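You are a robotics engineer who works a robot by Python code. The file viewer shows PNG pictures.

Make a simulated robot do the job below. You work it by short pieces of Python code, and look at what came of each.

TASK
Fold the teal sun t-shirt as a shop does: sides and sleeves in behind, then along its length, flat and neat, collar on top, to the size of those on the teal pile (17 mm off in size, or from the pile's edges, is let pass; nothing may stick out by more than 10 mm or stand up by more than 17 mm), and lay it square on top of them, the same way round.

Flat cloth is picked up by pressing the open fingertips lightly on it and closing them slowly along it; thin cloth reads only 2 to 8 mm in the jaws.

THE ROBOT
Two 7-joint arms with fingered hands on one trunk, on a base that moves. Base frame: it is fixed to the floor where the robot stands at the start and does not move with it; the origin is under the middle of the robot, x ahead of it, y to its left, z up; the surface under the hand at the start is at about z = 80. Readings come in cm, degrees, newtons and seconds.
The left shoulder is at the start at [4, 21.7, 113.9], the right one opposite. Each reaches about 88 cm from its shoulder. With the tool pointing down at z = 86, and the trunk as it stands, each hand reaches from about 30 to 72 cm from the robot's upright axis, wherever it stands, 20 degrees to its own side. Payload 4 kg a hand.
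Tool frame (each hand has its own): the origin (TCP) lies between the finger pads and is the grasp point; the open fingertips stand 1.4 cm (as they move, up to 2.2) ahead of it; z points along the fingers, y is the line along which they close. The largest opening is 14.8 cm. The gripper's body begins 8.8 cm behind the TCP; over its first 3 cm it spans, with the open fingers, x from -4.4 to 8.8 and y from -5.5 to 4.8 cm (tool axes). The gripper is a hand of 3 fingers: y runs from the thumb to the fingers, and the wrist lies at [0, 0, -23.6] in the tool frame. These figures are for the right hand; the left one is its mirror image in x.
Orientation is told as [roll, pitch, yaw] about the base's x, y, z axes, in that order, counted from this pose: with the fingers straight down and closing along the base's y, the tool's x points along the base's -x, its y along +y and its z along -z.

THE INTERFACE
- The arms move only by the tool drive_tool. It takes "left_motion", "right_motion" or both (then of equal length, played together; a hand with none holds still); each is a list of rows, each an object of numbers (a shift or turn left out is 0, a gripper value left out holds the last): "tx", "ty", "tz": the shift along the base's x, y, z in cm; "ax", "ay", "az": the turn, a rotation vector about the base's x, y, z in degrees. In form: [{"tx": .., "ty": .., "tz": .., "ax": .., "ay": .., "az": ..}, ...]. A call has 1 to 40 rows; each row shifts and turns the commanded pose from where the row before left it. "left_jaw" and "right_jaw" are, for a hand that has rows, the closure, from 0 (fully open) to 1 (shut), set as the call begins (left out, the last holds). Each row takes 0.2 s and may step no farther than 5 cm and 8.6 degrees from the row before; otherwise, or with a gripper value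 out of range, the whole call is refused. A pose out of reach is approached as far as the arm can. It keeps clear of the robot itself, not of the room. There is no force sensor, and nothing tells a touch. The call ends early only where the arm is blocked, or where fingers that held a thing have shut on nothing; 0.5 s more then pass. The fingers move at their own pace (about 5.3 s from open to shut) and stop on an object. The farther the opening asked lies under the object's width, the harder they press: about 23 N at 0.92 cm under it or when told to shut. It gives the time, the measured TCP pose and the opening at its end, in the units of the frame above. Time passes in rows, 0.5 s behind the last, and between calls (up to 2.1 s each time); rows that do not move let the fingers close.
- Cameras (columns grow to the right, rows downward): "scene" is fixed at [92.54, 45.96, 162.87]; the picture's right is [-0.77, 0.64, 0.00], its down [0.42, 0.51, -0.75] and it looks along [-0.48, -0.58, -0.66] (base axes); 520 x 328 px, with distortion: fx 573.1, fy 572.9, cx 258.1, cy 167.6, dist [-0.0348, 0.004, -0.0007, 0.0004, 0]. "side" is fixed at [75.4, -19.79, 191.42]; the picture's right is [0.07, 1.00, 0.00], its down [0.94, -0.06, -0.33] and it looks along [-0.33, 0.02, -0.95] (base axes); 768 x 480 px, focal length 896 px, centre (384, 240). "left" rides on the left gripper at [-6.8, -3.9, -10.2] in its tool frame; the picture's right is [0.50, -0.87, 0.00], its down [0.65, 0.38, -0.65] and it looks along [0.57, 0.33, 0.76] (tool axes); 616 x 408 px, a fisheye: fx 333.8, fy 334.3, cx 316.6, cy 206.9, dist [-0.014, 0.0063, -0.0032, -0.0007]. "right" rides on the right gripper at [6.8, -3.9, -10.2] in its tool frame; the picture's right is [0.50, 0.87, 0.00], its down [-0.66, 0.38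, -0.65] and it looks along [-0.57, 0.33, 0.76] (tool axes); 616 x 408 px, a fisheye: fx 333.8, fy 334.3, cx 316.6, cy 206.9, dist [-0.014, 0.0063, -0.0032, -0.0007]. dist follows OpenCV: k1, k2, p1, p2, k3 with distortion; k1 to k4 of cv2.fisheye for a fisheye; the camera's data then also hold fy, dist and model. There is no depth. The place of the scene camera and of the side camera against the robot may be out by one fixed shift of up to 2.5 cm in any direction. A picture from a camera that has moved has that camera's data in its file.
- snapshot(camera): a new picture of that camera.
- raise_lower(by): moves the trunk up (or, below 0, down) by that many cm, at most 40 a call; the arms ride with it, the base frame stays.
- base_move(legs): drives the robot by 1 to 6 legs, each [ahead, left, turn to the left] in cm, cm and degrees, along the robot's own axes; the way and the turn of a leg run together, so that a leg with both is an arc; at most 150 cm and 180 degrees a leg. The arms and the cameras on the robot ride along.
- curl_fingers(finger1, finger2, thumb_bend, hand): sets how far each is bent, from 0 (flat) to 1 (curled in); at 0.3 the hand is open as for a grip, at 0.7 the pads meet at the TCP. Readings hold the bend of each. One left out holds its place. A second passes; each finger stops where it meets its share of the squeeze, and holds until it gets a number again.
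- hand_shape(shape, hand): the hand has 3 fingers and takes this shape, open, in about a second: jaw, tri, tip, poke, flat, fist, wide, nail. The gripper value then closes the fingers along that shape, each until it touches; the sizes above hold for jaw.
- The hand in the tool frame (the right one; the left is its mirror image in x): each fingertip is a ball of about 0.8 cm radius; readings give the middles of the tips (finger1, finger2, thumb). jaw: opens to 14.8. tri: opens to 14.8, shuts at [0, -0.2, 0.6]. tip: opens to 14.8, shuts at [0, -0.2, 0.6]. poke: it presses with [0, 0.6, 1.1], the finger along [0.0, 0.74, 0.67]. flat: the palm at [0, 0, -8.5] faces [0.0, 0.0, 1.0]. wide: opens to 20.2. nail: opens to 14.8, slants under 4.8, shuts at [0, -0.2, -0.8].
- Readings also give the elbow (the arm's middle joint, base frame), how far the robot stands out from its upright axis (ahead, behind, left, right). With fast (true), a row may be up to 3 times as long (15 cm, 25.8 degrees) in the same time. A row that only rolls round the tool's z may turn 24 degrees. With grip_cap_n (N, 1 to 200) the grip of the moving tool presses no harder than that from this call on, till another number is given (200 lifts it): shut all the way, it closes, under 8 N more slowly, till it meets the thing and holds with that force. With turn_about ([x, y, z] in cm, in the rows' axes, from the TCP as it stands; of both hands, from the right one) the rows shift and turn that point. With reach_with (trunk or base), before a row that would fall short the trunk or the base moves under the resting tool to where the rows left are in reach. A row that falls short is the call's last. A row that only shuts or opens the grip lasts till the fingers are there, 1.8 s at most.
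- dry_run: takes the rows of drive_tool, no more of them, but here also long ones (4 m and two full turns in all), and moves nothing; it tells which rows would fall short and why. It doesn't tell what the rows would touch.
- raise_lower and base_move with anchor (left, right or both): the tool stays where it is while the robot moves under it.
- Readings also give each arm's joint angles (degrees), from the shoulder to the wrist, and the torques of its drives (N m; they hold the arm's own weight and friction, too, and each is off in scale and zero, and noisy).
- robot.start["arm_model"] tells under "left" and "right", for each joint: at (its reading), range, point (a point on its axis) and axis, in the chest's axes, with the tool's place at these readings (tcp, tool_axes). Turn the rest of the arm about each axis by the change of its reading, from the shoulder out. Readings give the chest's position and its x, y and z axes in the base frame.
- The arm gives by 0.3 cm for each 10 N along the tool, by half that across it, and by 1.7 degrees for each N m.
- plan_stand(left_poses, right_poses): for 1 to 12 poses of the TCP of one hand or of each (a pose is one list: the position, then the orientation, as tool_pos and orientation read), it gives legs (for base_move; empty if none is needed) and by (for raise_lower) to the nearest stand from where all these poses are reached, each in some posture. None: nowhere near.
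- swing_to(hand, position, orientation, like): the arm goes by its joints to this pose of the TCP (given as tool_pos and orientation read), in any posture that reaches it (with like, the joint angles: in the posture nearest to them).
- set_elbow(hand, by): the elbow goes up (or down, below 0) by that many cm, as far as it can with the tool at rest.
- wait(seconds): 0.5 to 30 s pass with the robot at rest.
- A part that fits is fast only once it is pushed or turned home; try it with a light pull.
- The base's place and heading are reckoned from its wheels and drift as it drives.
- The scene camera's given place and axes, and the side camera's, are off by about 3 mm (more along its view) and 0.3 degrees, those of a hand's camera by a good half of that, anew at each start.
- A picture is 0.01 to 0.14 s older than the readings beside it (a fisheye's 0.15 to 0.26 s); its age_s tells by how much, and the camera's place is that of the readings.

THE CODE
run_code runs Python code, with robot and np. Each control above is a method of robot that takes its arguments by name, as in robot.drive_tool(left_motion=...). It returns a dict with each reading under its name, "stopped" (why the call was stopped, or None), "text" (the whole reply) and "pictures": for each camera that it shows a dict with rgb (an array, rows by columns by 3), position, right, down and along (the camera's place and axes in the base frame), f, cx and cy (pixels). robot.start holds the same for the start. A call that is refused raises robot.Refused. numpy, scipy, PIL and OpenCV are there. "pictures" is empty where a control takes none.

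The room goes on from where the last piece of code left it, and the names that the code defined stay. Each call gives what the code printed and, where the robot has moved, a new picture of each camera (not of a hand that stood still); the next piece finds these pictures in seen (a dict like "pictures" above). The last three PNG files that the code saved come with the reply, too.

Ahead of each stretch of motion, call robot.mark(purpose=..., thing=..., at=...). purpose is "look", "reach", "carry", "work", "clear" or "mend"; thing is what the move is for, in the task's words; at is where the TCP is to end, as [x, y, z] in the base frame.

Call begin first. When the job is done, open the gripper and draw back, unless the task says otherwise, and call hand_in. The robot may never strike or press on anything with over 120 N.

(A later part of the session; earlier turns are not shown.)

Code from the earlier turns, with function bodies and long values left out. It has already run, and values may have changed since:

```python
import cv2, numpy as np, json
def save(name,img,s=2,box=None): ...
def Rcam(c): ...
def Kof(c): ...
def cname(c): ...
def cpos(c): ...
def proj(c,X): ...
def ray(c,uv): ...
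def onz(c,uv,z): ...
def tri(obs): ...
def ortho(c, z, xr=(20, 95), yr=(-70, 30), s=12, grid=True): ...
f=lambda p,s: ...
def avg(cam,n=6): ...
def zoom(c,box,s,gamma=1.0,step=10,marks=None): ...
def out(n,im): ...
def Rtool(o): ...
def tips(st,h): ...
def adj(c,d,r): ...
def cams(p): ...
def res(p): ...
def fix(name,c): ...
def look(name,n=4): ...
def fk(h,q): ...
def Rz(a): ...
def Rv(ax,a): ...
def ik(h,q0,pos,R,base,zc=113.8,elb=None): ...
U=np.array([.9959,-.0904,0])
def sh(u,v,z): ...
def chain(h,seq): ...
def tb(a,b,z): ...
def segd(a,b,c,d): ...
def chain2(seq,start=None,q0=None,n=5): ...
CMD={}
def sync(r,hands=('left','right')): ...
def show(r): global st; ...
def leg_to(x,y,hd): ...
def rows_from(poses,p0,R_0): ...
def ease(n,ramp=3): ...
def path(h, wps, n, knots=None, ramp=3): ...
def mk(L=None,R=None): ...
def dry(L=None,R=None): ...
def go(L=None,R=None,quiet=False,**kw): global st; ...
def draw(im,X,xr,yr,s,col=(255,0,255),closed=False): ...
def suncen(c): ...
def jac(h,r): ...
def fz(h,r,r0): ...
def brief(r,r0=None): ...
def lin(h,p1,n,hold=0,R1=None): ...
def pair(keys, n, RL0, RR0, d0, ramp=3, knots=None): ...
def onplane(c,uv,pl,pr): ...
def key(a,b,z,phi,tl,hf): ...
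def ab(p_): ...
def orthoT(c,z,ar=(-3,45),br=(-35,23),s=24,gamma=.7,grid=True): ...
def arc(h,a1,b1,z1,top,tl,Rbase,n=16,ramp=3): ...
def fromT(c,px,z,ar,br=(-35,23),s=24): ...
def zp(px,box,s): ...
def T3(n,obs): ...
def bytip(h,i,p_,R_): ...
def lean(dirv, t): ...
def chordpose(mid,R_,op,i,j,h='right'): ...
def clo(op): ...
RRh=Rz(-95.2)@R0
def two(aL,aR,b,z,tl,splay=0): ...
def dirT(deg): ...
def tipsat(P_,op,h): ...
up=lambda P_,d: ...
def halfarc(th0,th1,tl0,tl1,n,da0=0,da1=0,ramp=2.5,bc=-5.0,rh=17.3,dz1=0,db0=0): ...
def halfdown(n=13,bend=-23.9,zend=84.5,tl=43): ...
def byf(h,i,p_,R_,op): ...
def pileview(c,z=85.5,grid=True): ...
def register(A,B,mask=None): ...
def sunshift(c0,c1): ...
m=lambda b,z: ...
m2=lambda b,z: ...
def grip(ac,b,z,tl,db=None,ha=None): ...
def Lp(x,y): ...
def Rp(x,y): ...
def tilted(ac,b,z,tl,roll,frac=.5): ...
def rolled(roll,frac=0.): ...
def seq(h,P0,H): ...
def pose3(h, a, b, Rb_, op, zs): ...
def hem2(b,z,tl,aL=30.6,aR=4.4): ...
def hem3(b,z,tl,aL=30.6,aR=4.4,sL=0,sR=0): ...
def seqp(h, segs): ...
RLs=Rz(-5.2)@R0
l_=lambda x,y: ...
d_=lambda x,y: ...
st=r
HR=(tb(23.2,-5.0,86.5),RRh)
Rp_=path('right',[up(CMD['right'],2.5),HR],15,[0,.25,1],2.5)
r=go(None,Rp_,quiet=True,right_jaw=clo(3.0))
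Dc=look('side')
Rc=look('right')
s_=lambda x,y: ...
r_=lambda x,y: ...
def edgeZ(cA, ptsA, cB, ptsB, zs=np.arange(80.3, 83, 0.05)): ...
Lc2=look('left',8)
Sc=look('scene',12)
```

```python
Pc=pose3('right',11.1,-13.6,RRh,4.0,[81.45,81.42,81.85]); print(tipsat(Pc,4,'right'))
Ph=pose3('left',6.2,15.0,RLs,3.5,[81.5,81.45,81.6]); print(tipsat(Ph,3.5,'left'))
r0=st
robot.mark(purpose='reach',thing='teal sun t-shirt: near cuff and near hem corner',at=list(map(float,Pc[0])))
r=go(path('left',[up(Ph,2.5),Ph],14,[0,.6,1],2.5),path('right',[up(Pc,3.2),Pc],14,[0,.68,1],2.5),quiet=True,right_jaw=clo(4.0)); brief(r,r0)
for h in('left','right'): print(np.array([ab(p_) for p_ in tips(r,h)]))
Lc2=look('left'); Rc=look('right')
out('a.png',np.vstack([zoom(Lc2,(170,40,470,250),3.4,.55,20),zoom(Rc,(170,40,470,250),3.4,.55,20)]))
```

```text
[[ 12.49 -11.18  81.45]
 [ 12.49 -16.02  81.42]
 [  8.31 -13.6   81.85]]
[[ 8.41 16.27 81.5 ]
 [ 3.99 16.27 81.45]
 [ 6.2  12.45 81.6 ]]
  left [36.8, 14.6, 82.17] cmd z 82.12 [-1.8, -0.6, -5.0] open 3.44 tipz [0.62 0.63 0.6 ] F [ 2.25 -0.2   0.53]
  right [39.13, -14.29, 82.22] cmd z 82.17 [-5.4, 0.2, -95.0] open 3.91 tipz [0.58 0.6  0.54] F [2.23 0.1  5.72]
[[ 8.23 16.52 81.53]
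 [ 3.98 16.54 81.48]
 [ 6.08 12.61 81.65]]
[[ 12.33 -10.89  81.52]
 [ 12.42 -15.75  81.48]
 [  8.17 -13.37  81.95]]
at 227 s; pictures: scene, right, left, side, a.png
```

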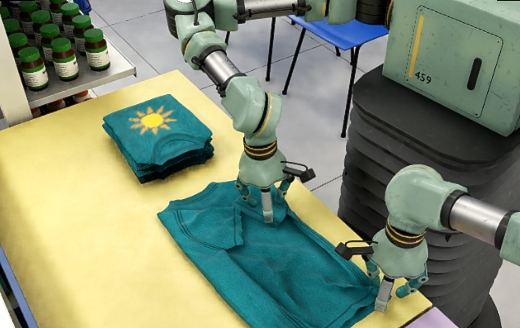

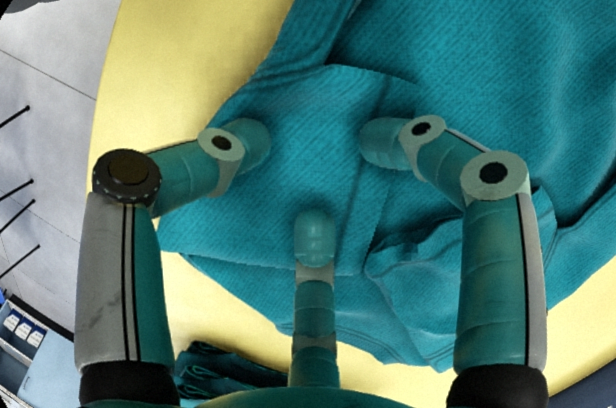

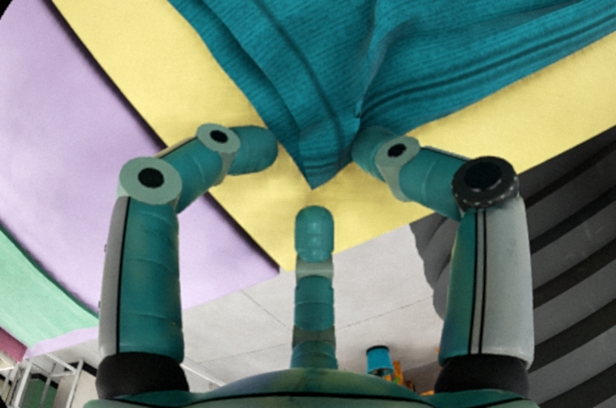

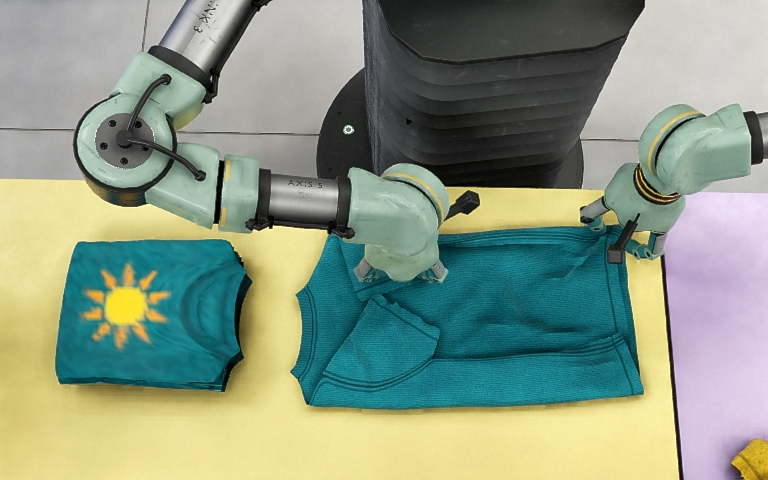

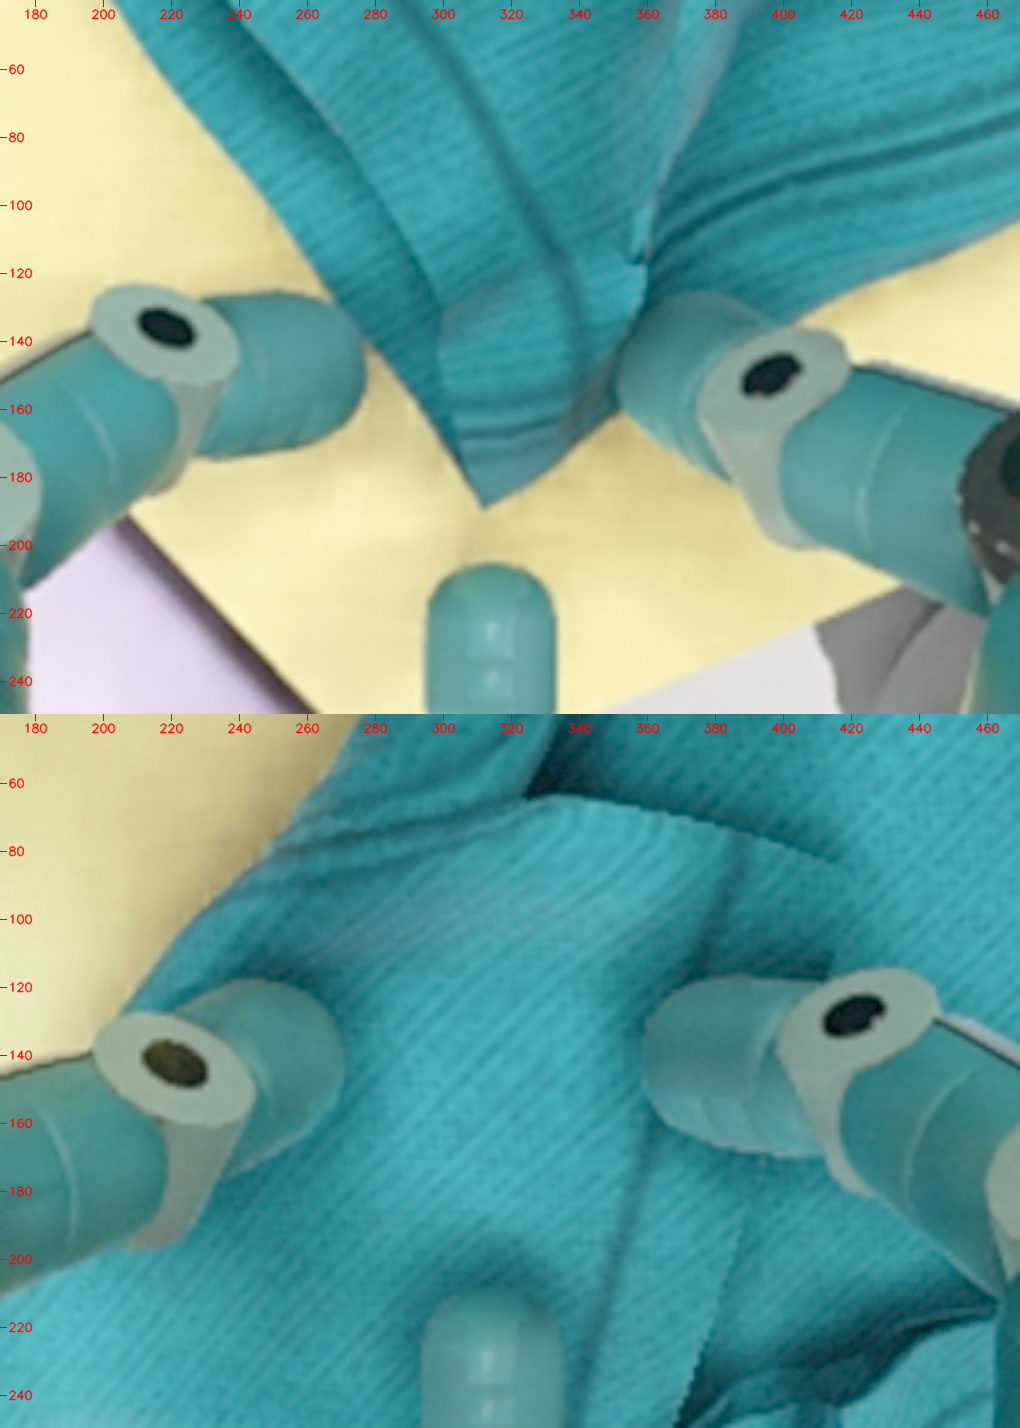

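```python
robot.mark(purpose='work',thing='teal sun t-shirt: fold the near side and sleeve in',at=list(map(float,tb(24.6,-12.9,83))))
r=go(lin('left',Ph[0]+[0,0,-.03],2,8),lin('right',Pc[0]+[0,0,-.03],2,8),quiet=True,left_jaw=1,right_jaw=1); brief(r,r0)
r=go(path('left',[(tb(7.0,15.6,85.0),RLs)],6,ramp=2),path('right',[(tb(11.6,-13.6,85.2),RRh)],6,ramp=2),quiet=True); brief(r,r0)
Sc=look('scene',8); Dc=look('side'); Lc2=look('left'); Rc=look('right')
out('a.png',np.vstack([zoom(Lc2,(0,0,616,408),1.6,.6,20),zoom(Rc,(0,0,616,408),1.6,.6,20)]))
out('b.png',zoom(Sc,(150,150,420,328),4.5,.6,10))
out('c.png',orthoT(Dc,80.7,(0,34),(-30,20),24))
```

```text
left [36.78, 14.6, 82.16] cmd z 82.09 [-1.8, -0.6, -5.1] open 0.0 tipz [0.8  0.47 0.68] F [ 2.37 -1.63 -0.95]
  right [39.14, -14.25, 82.21] cmd z 82.14 [-5.4, 0.2, -95.0] open 0.0 tipz [0.8  0.77 0.8 ] F [2.2  0.11 5.95]
  left [37.73, 15.08, 84.97] cmd z 85.00 [-0.3, -0.2, -5.1] open 0.0 tipz [0.8  0.47 0.68] F [ 2.01 -1.49 -1.74]
  right [39.58, -14.32, 85.14] cmd z 85.20 [0.3, -0.1, -95.1] open 0.0 tipz [0.8  0.77 0.8 ] F [ 1.77 -1.34  5.19]
at 233 s; pictures: scene, right, left, side, a.png, b.png, c.png
```

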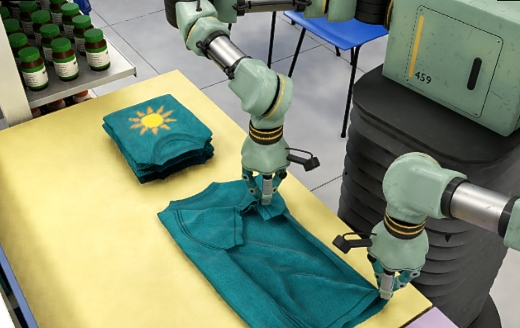

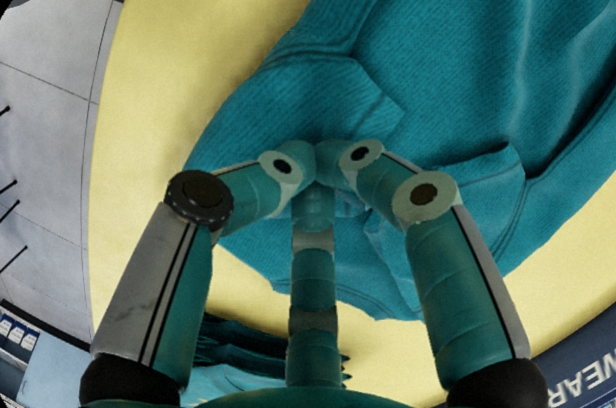

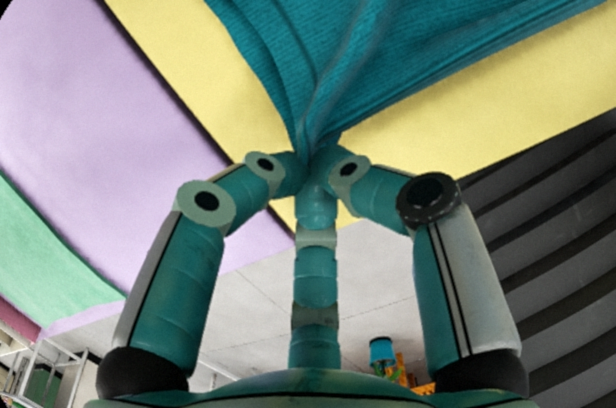

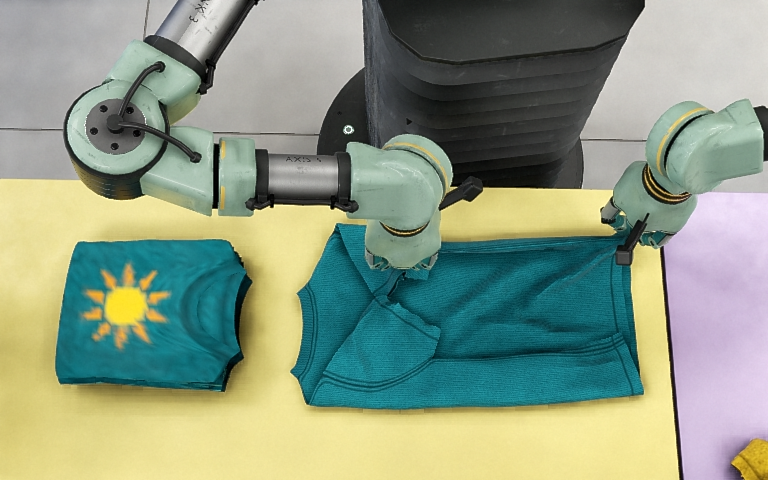

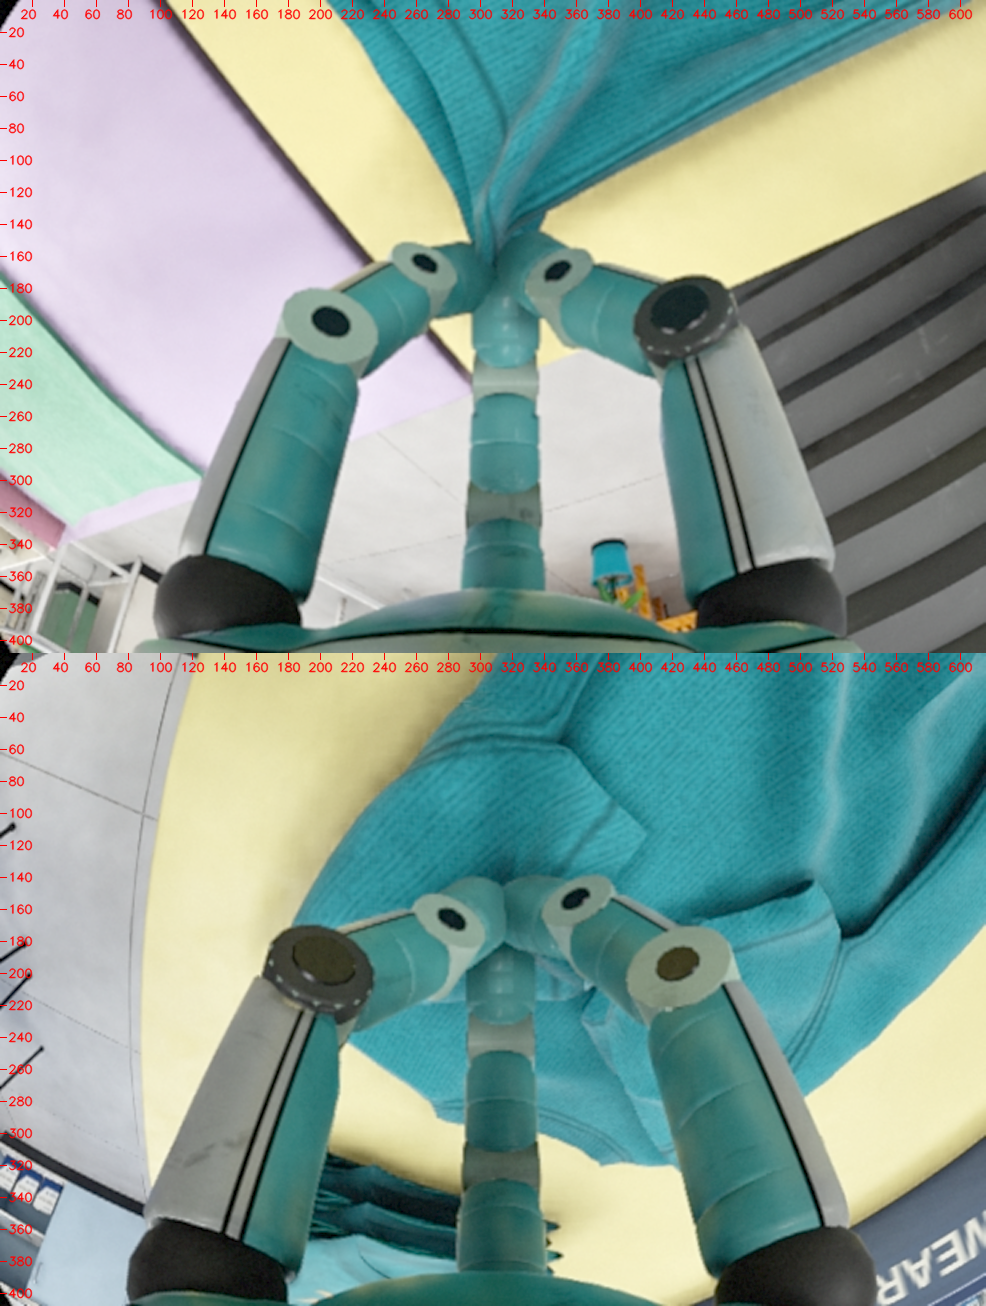

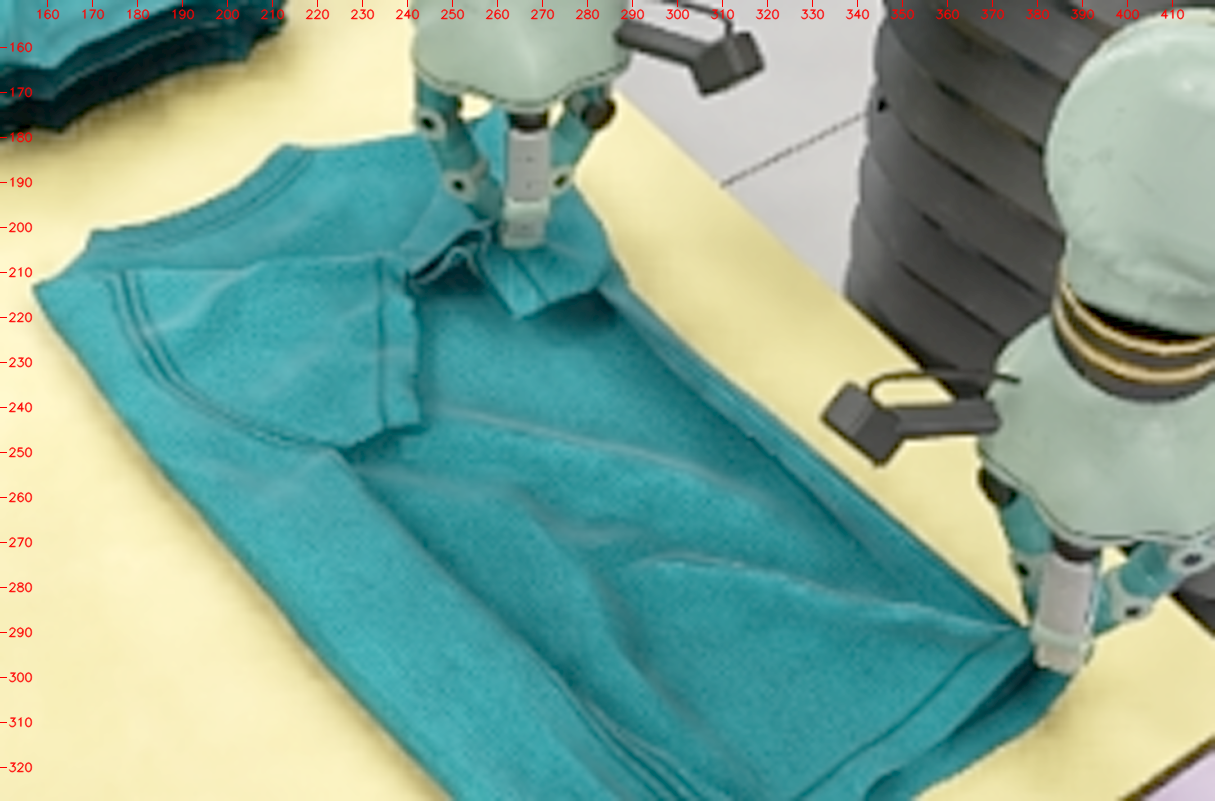

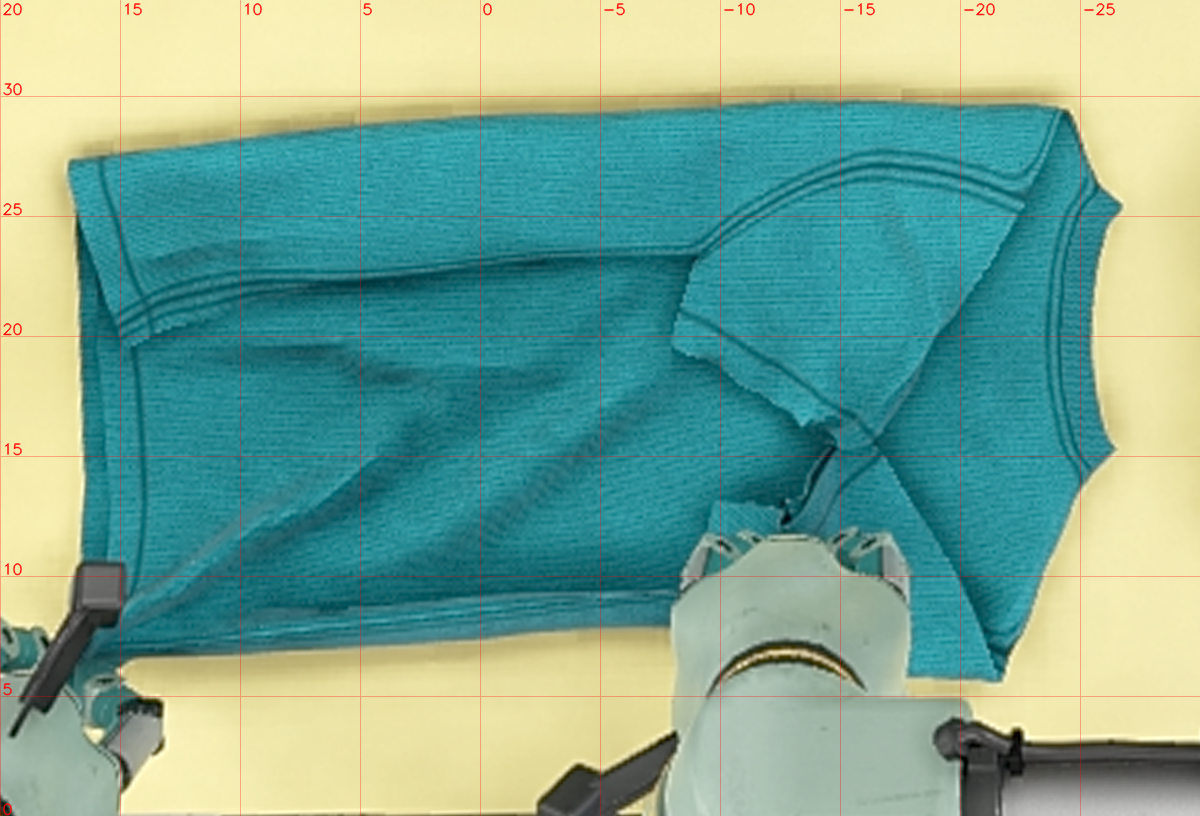

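```python
kn=[0,.27,.55,.82,1]
Lp_=path('left',[(tb(*p_),RLs) for p_ in[(8.5,15.8,87),(13,15.8,86.8),(16.2,15.7,84.6),(17.2,15.6,82.8)]],20,kn,2.5)
Rp_=path('right',[(tb(*p_),RRh) for p_ in[(12,-13.5,90),(17.5,-13.2,89.8),(22.5,-13,86.5),(23.9,-12.9,83.6)]],20,kn,2.5)
r=go(Lp_,Rp_,quiet=True); brief(r)
Sc=look('scene',8); Dc=look('side'); Lc2=look('left'); Rc=look('right')
out('a.png',np.vstack([zoom(Lc2,(0,0,616,408),1.6,.6,20),zoom(Rc,(0,0,616,408),1.6,.6,20)]))
out('b.png',zoom(Sc,(150,150,380,328),5,.6,10))
out('c.png',orthoT(Dc,80.7,(0,34),(-30,20),24))
```

```text
left [47.86, 14.15, 82.8] cmd z 82.80 [-0.3, -0.2, -5.1] open 0.0 tipz [0.8  0.47 0.68] F 
  right [51.9, -14.74, 83.57] cmd z 83.60 [0.2, -0.2, -95.1] open 0.0 tipz [0.8  0.77 0.8 ] F
at 238 s; pictures: scene, right, left, side, a.png, b.png, c.png
```

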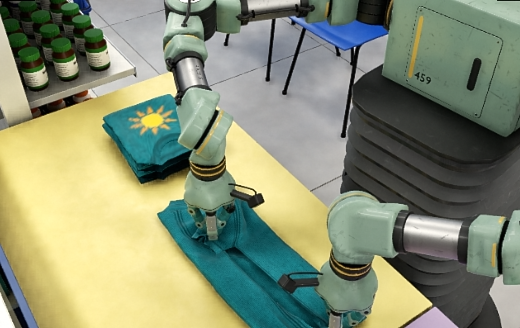

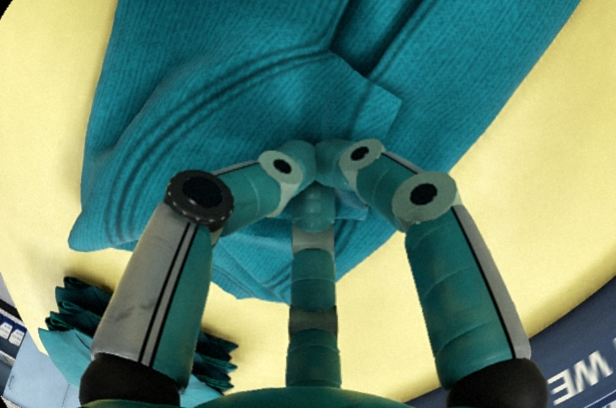

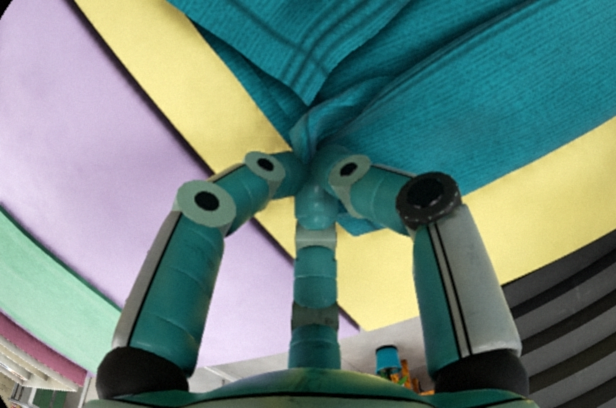

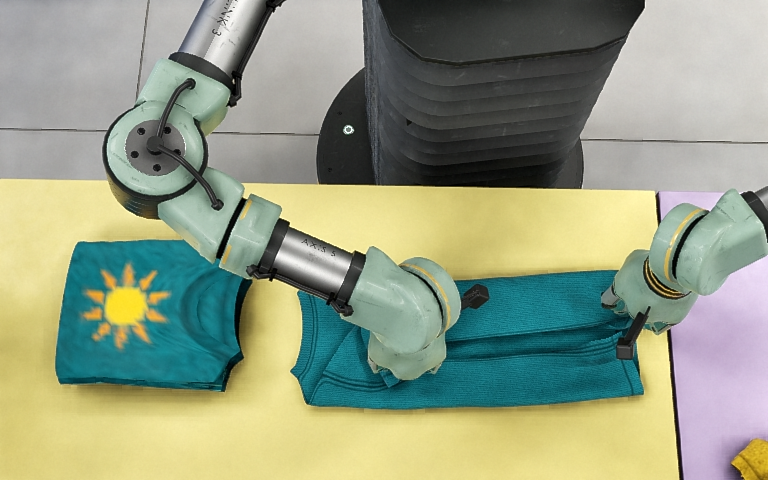

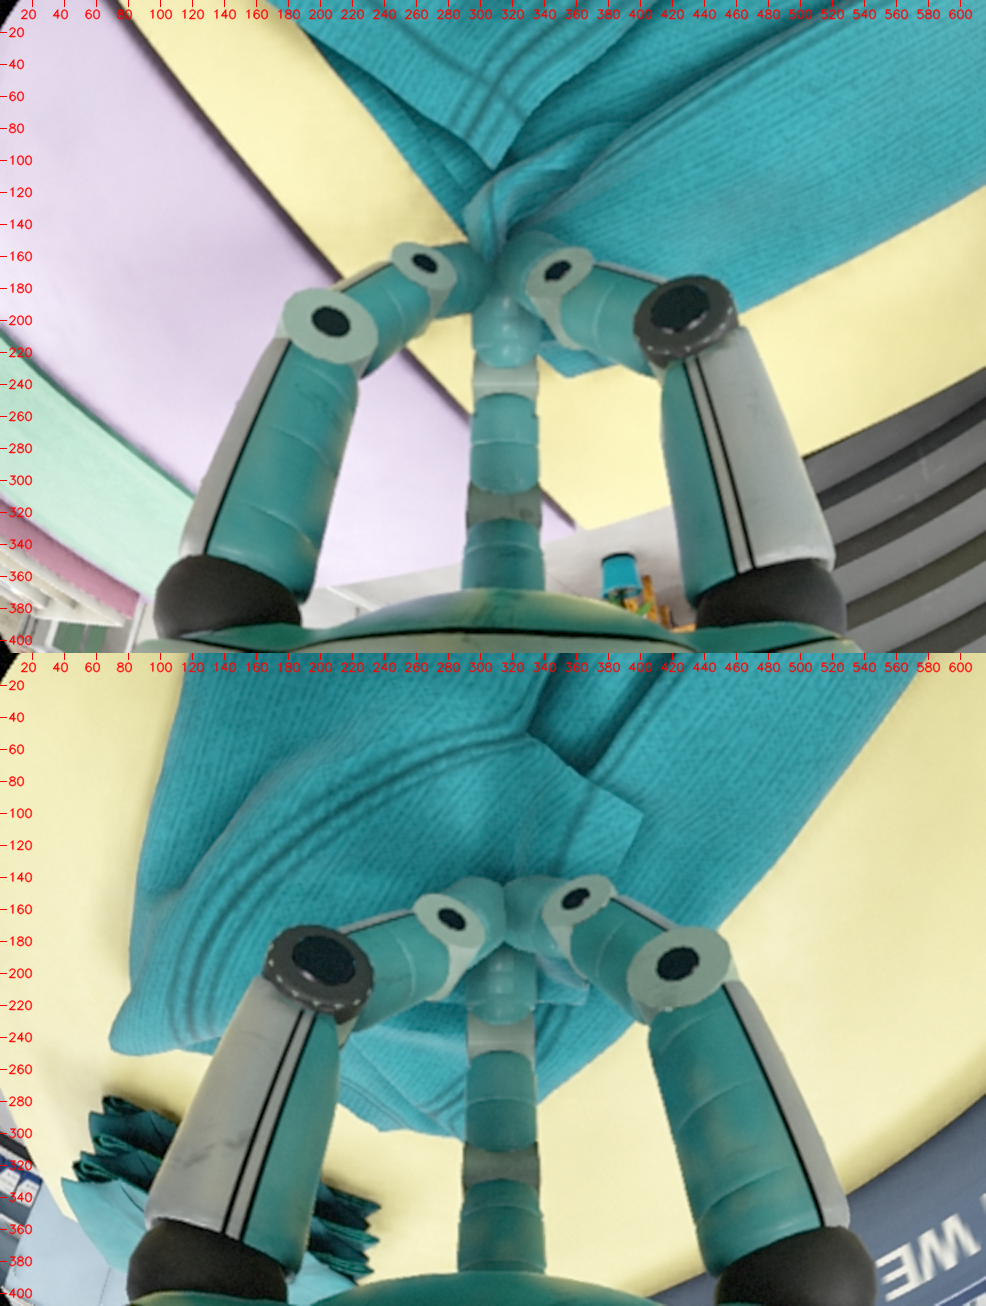

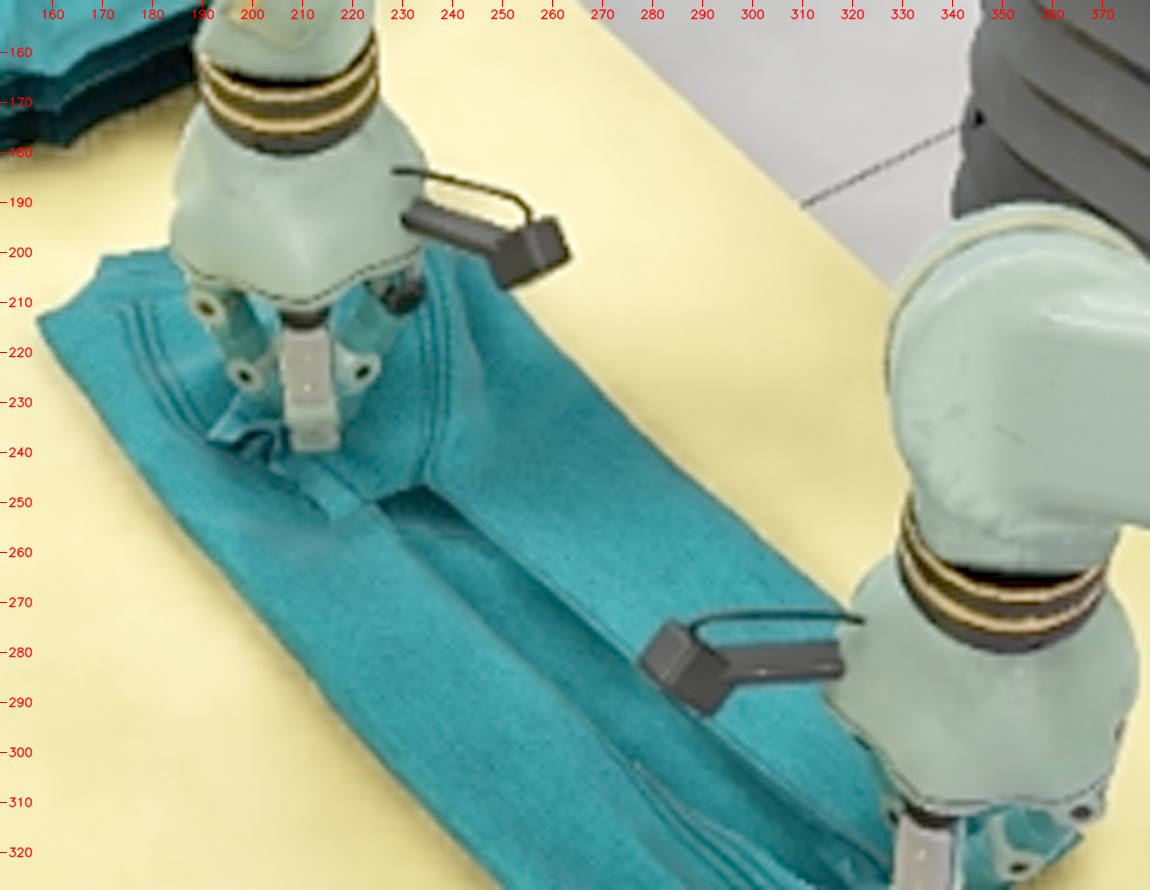

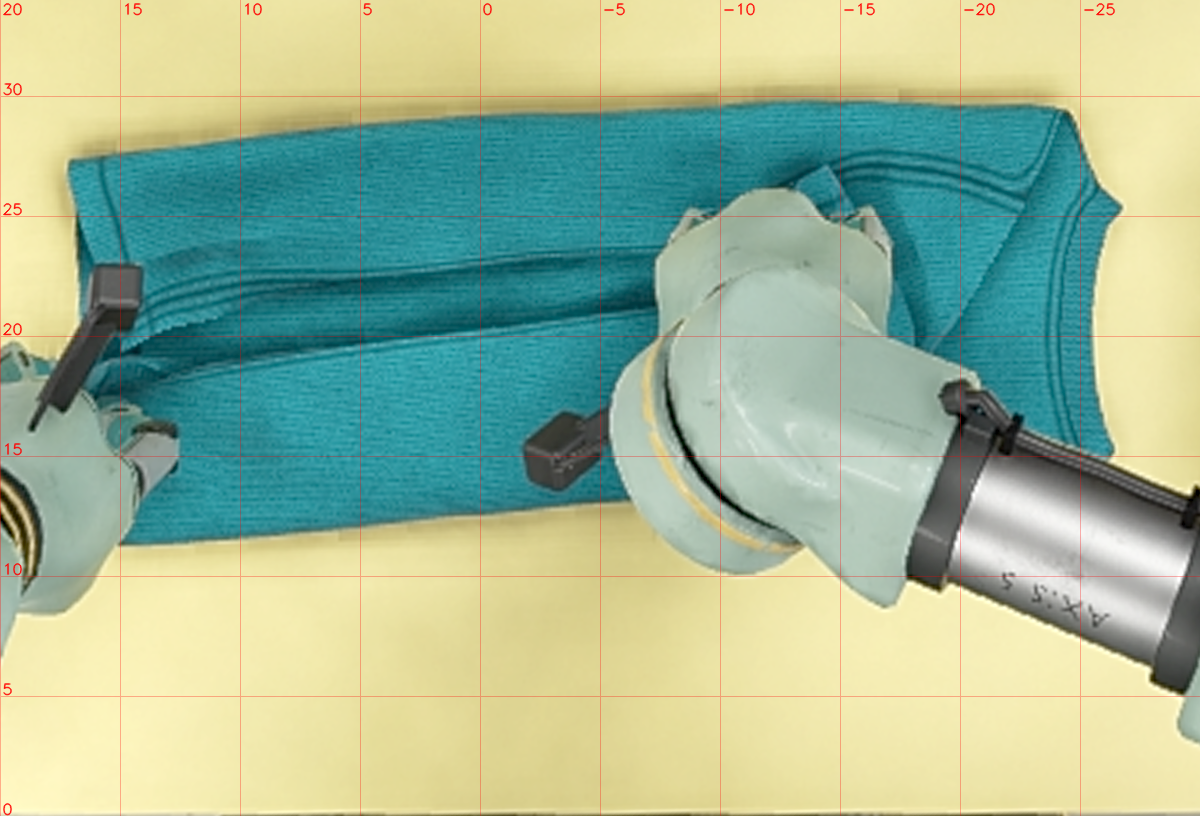

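```python
for uv in[(69,243),(82,213),(86,150),(100,70),(115,0)]: print(uv,ab(onz(Rc,uv,80.8)),ab(onz(Rc,uv,81.8)))
out('a.png',orthoT(Rc,81.2,(6,32),(-28,-4),36))
```

```text
(69, 243) [ 11.89 -27.46  80.8 ] [ 12.52 -25.77  81.8 ]
(82, 213) [ 13.1  -23.35  80.8 ] [ 13.64 -21.98  81.8 ]
(86, 150) [ 13.16 -18.15  80.8 ] [ 13.69 -17.19  81.8 ]
(100, 70) [ 13.27 -13.35  80.8 ] [ 13.8  -12.76  81.8 ]
(115, 0) [ 13.11 -10.03  80.8 ] [13.65 -9.71 81.8 ]
at 238 s; pictures: a.png
```

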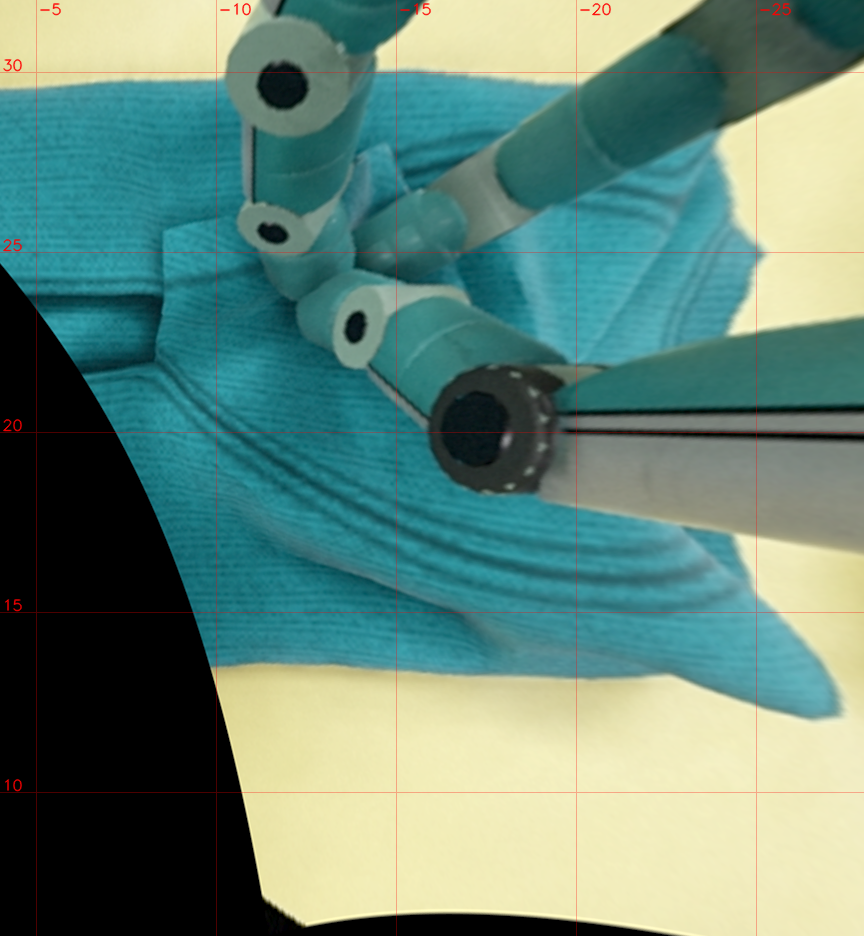

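```python
robot.mark(purpose='work',thing='teal sun t-shirt: fold the near side and sleeve in',at=list(map(float,tb(22.5,-13.3,82.9))))
r=go(path('left',[(tb(15.9,15.8,82.6),RLs)],4,ramp=1.5),path('right',[(tb(22.4,-13.3,83.0),RRh)],4,ramp=1.5),quiet=True)
Lp_=seqp('left',[([(tb(16.6,16.6,82.7),RLs)],7,None,2),([(tb(18,16,88.5),RLs)],9,None,2.5)])
Rp_=seqp('right',[([(tb(23.4,-13.8,83.1),RRh)],7,None,2),([(tb(22,-12,87),RRh),(tb(16,-8,89.5),RRh)],9,None,2.5)])
robot.mark(purpose='clear',thing='teal sun t-shirt: near cuff and near hem corner',at=list(map(float,tb(16,-8,89.5))))
r=go(Lp_,Rp_,quiet=True,left_jaw=clo(4),right_jaw=clo(5)); brief(r)
Sc=look('scene',8); Dc=look('side'); Lc2=look('left'); Rc=look('right')
out('a.png',np.vstack([zoom(Lc2,(0,0,616,408),1.6,.6,20),zoom(Rc,(0,0,616,408),1.6,.6,20)]))
out('b.png',zoom(Sc,(150,150,380,328),5,.6,10))
out('c.png',orthoT(Dc,80.7,(0,34),(-30,20),24))
```

```text
left [48.65, 14.53, 88.48] cmd z 88.50 [-0.3, -0.1, -5.1] open 4.1 tipz [0.44 0.62 0.62] F 
  right [44.48, -9.13, 89.48] cmd z 89.50 [0.3, -0.2, -95.2] open 5.01 tipz [0.56 0.6  0.61] F
at 243 s; pictures: scene, right, left, side, a.png, b.png, c.png
```

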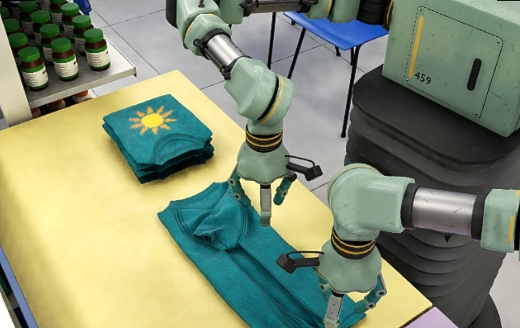

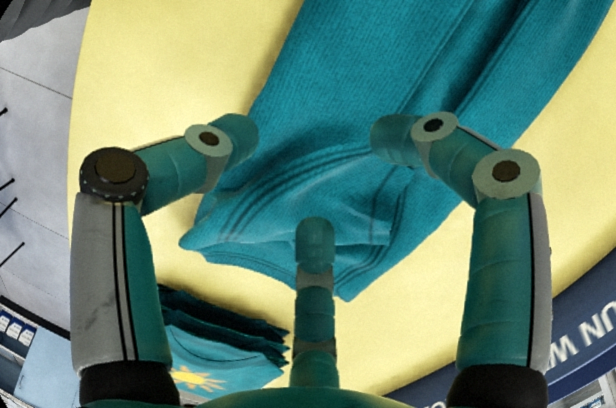

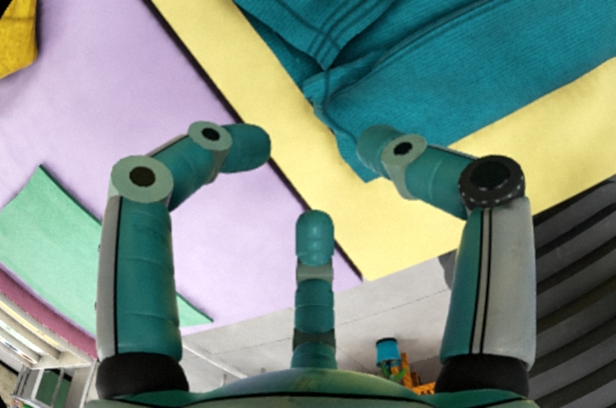

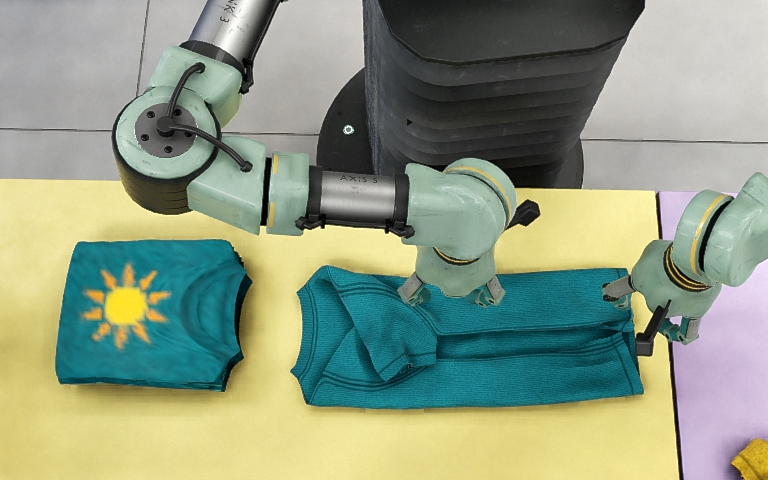

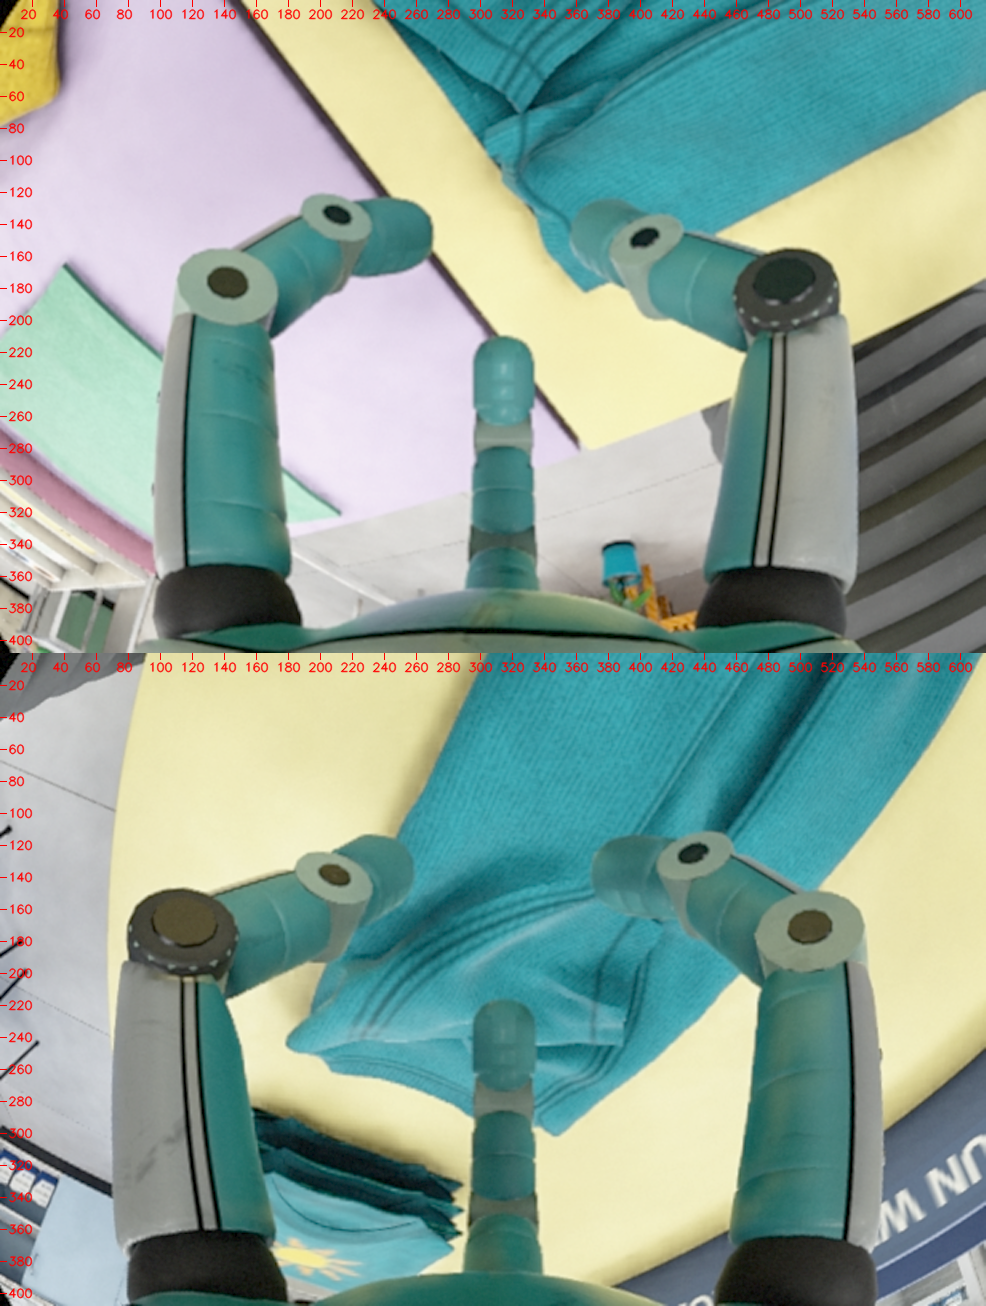

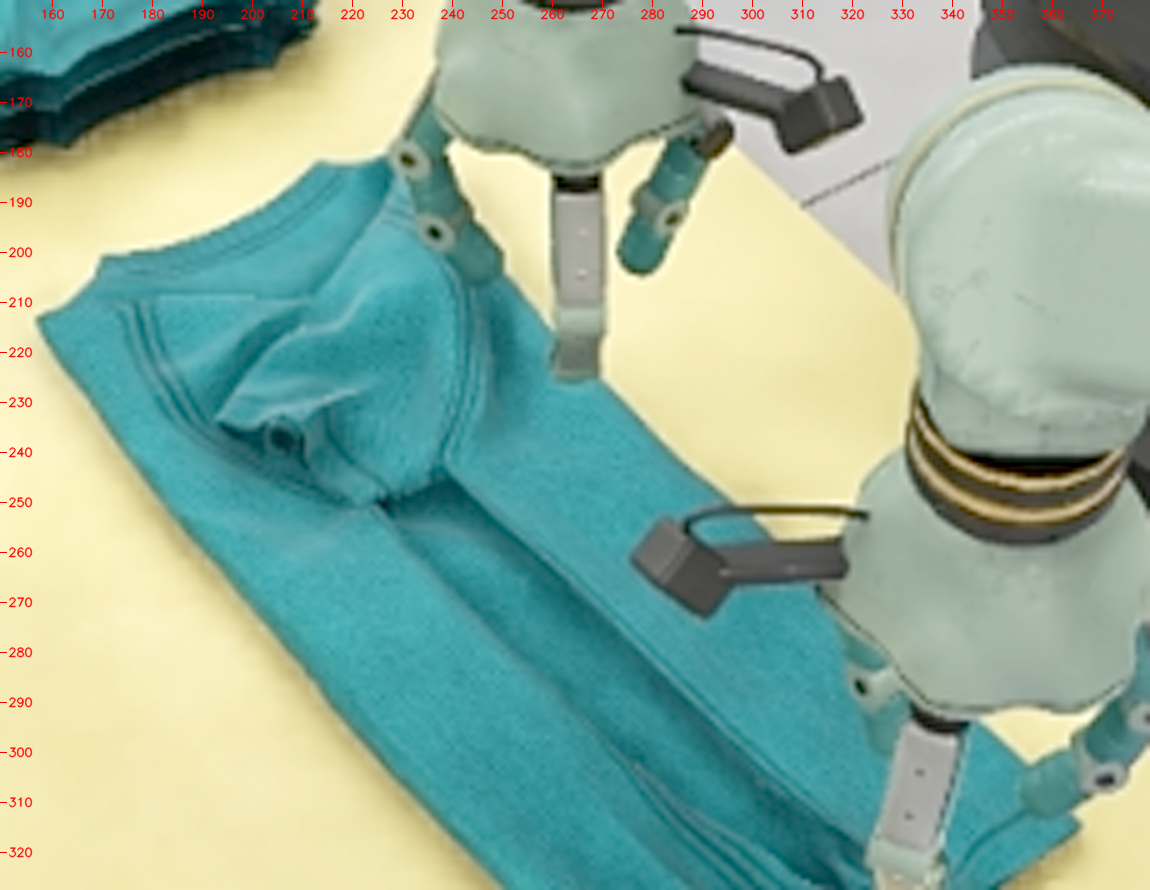

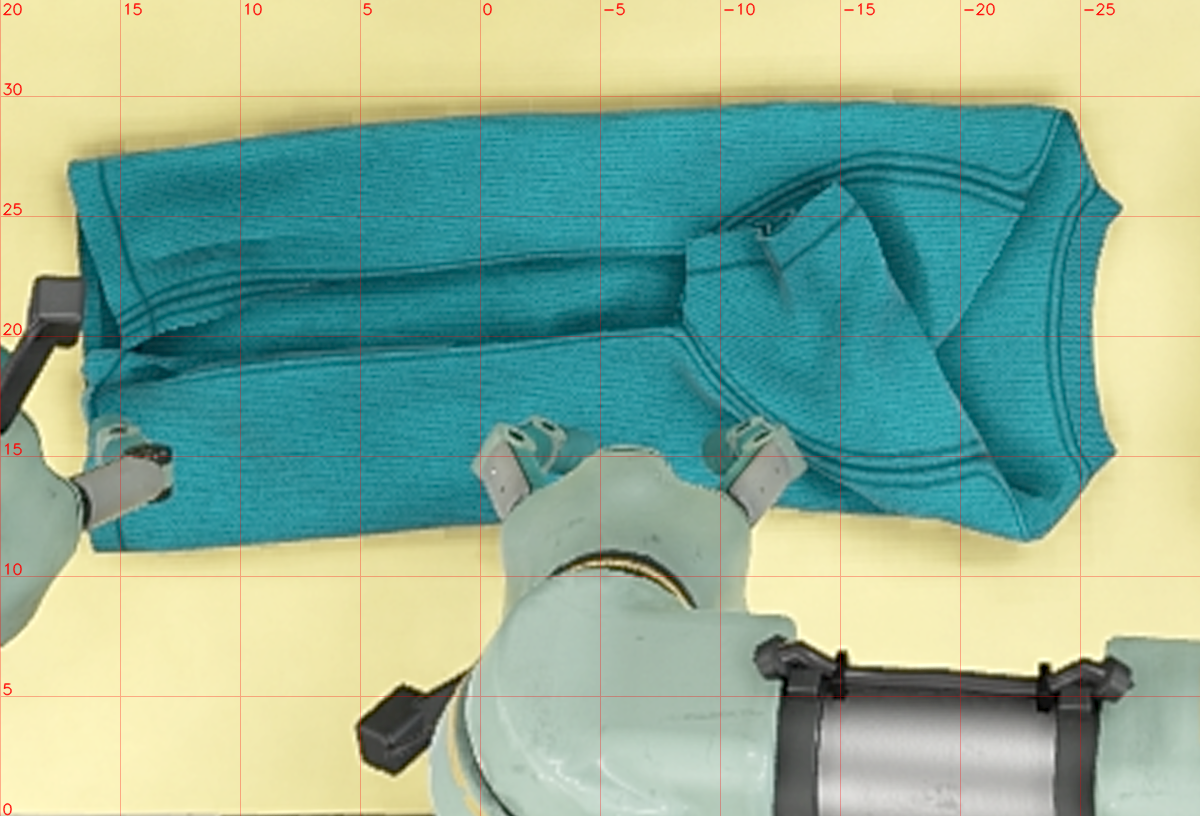

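```python
RC=Rz(17)@lean(-U,18)@RRh
P1=chordpose(tb(23.5,-12.35,81.72),RC,4.3,0,1); P2=chordpose(tb(24.05,-13.15,81.72),RC,9.0,0,1)
print(tipsat(P1,4.3,'right'),tipsat(P2,9,'right'))
Rp_=path('right',[up(P1,3.5),P1],12,[0,.62,1],2.5)
t_=robot.dry_run(**mk(None,Rp_))['text']; print(t_[:100])
if t_.startswith('every row'):
    robot.mark(purpose='work',thing='teal sun t-shirt: smooth the near cuff',at=list(map(float,P2[0])))
    r0=st
    r=go(None,Rp_,quiet=True,right_jaw=clo(4.3)); brief(r,r0); print(np.array([ab(p_) for p_ in tips(r,'right')]))
    r=go(None,lin('right',P2[0],8,1),quiet=True,right_jaw=clo(9.0)); brief(r,r0); print(np.array([ab(p_) for p_ in tips(r,'right')]))
    Sc=look('scene',8); Dc=look('side'); Rc=look('right')
    out('a.png',zoom(Rc,(0,0,616,408),1.8,.6,20))
    out('b.png',zoom(Sc,(150,150,380,328),5,.6,10))
    out('c.png',orthoT(Dc,80.7,(0,34),(-30,20),24))
```

```text
[[ 22.75  -9.91  81.72]
 [ 24.25 -14.79  81.72]
 [ 19.47 -13.58  83.09]] [[ 22.71  -8.76  81.72]
 [ 25.39 -17.54  81.72]
 [ 16.82 -15.36  84.18]]
every row is in reach
right fingertips at the last pose, as now bent (base frame): [[51.1, -11.4, 81
  left [48.65, 14.54, 88.48] cmd z 88.50 [-0.3, -0.2, -5.1] open 4.1 tipz [0.44 0.62 0.62] F [ 0.37 -0.81  0.23]
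  right [50.32, -14.4, 82.79] cmd z 82.75 [-17.9, 0.1, -78.3] open 4.23 tipz [0.6  0.56 0.54] F [-0.24  1.25 -3.01]
[[ 22.57  -9.75  81.79]
 [ 24.04 -14.5   81.82]
 [ 19.42 -13.16  83.15]]
  left [48.66, 14.54, 88.48] cmd z 88.50 [-0.3, -0.2, -5.1] open 4.1 tipz [0.44 0.62 0.62] F [ 0.66 -1.22  0.04]
  right [49.76, -15.47, 83.16] cmd z 83.11 [-17.8, 0.1, -78.3] open 8.93 tipz [0.63 0.64 0.6 ] F [ 0.33  2.31 -4.44]
[[ 22.58  -8.51  81.77]
 [ 25.26 -17.14  81.73]
 [ 16.7  -15.09  84.22]]
at 248 s; pictures: scene, right, side, a.png, b.png, c.png
```

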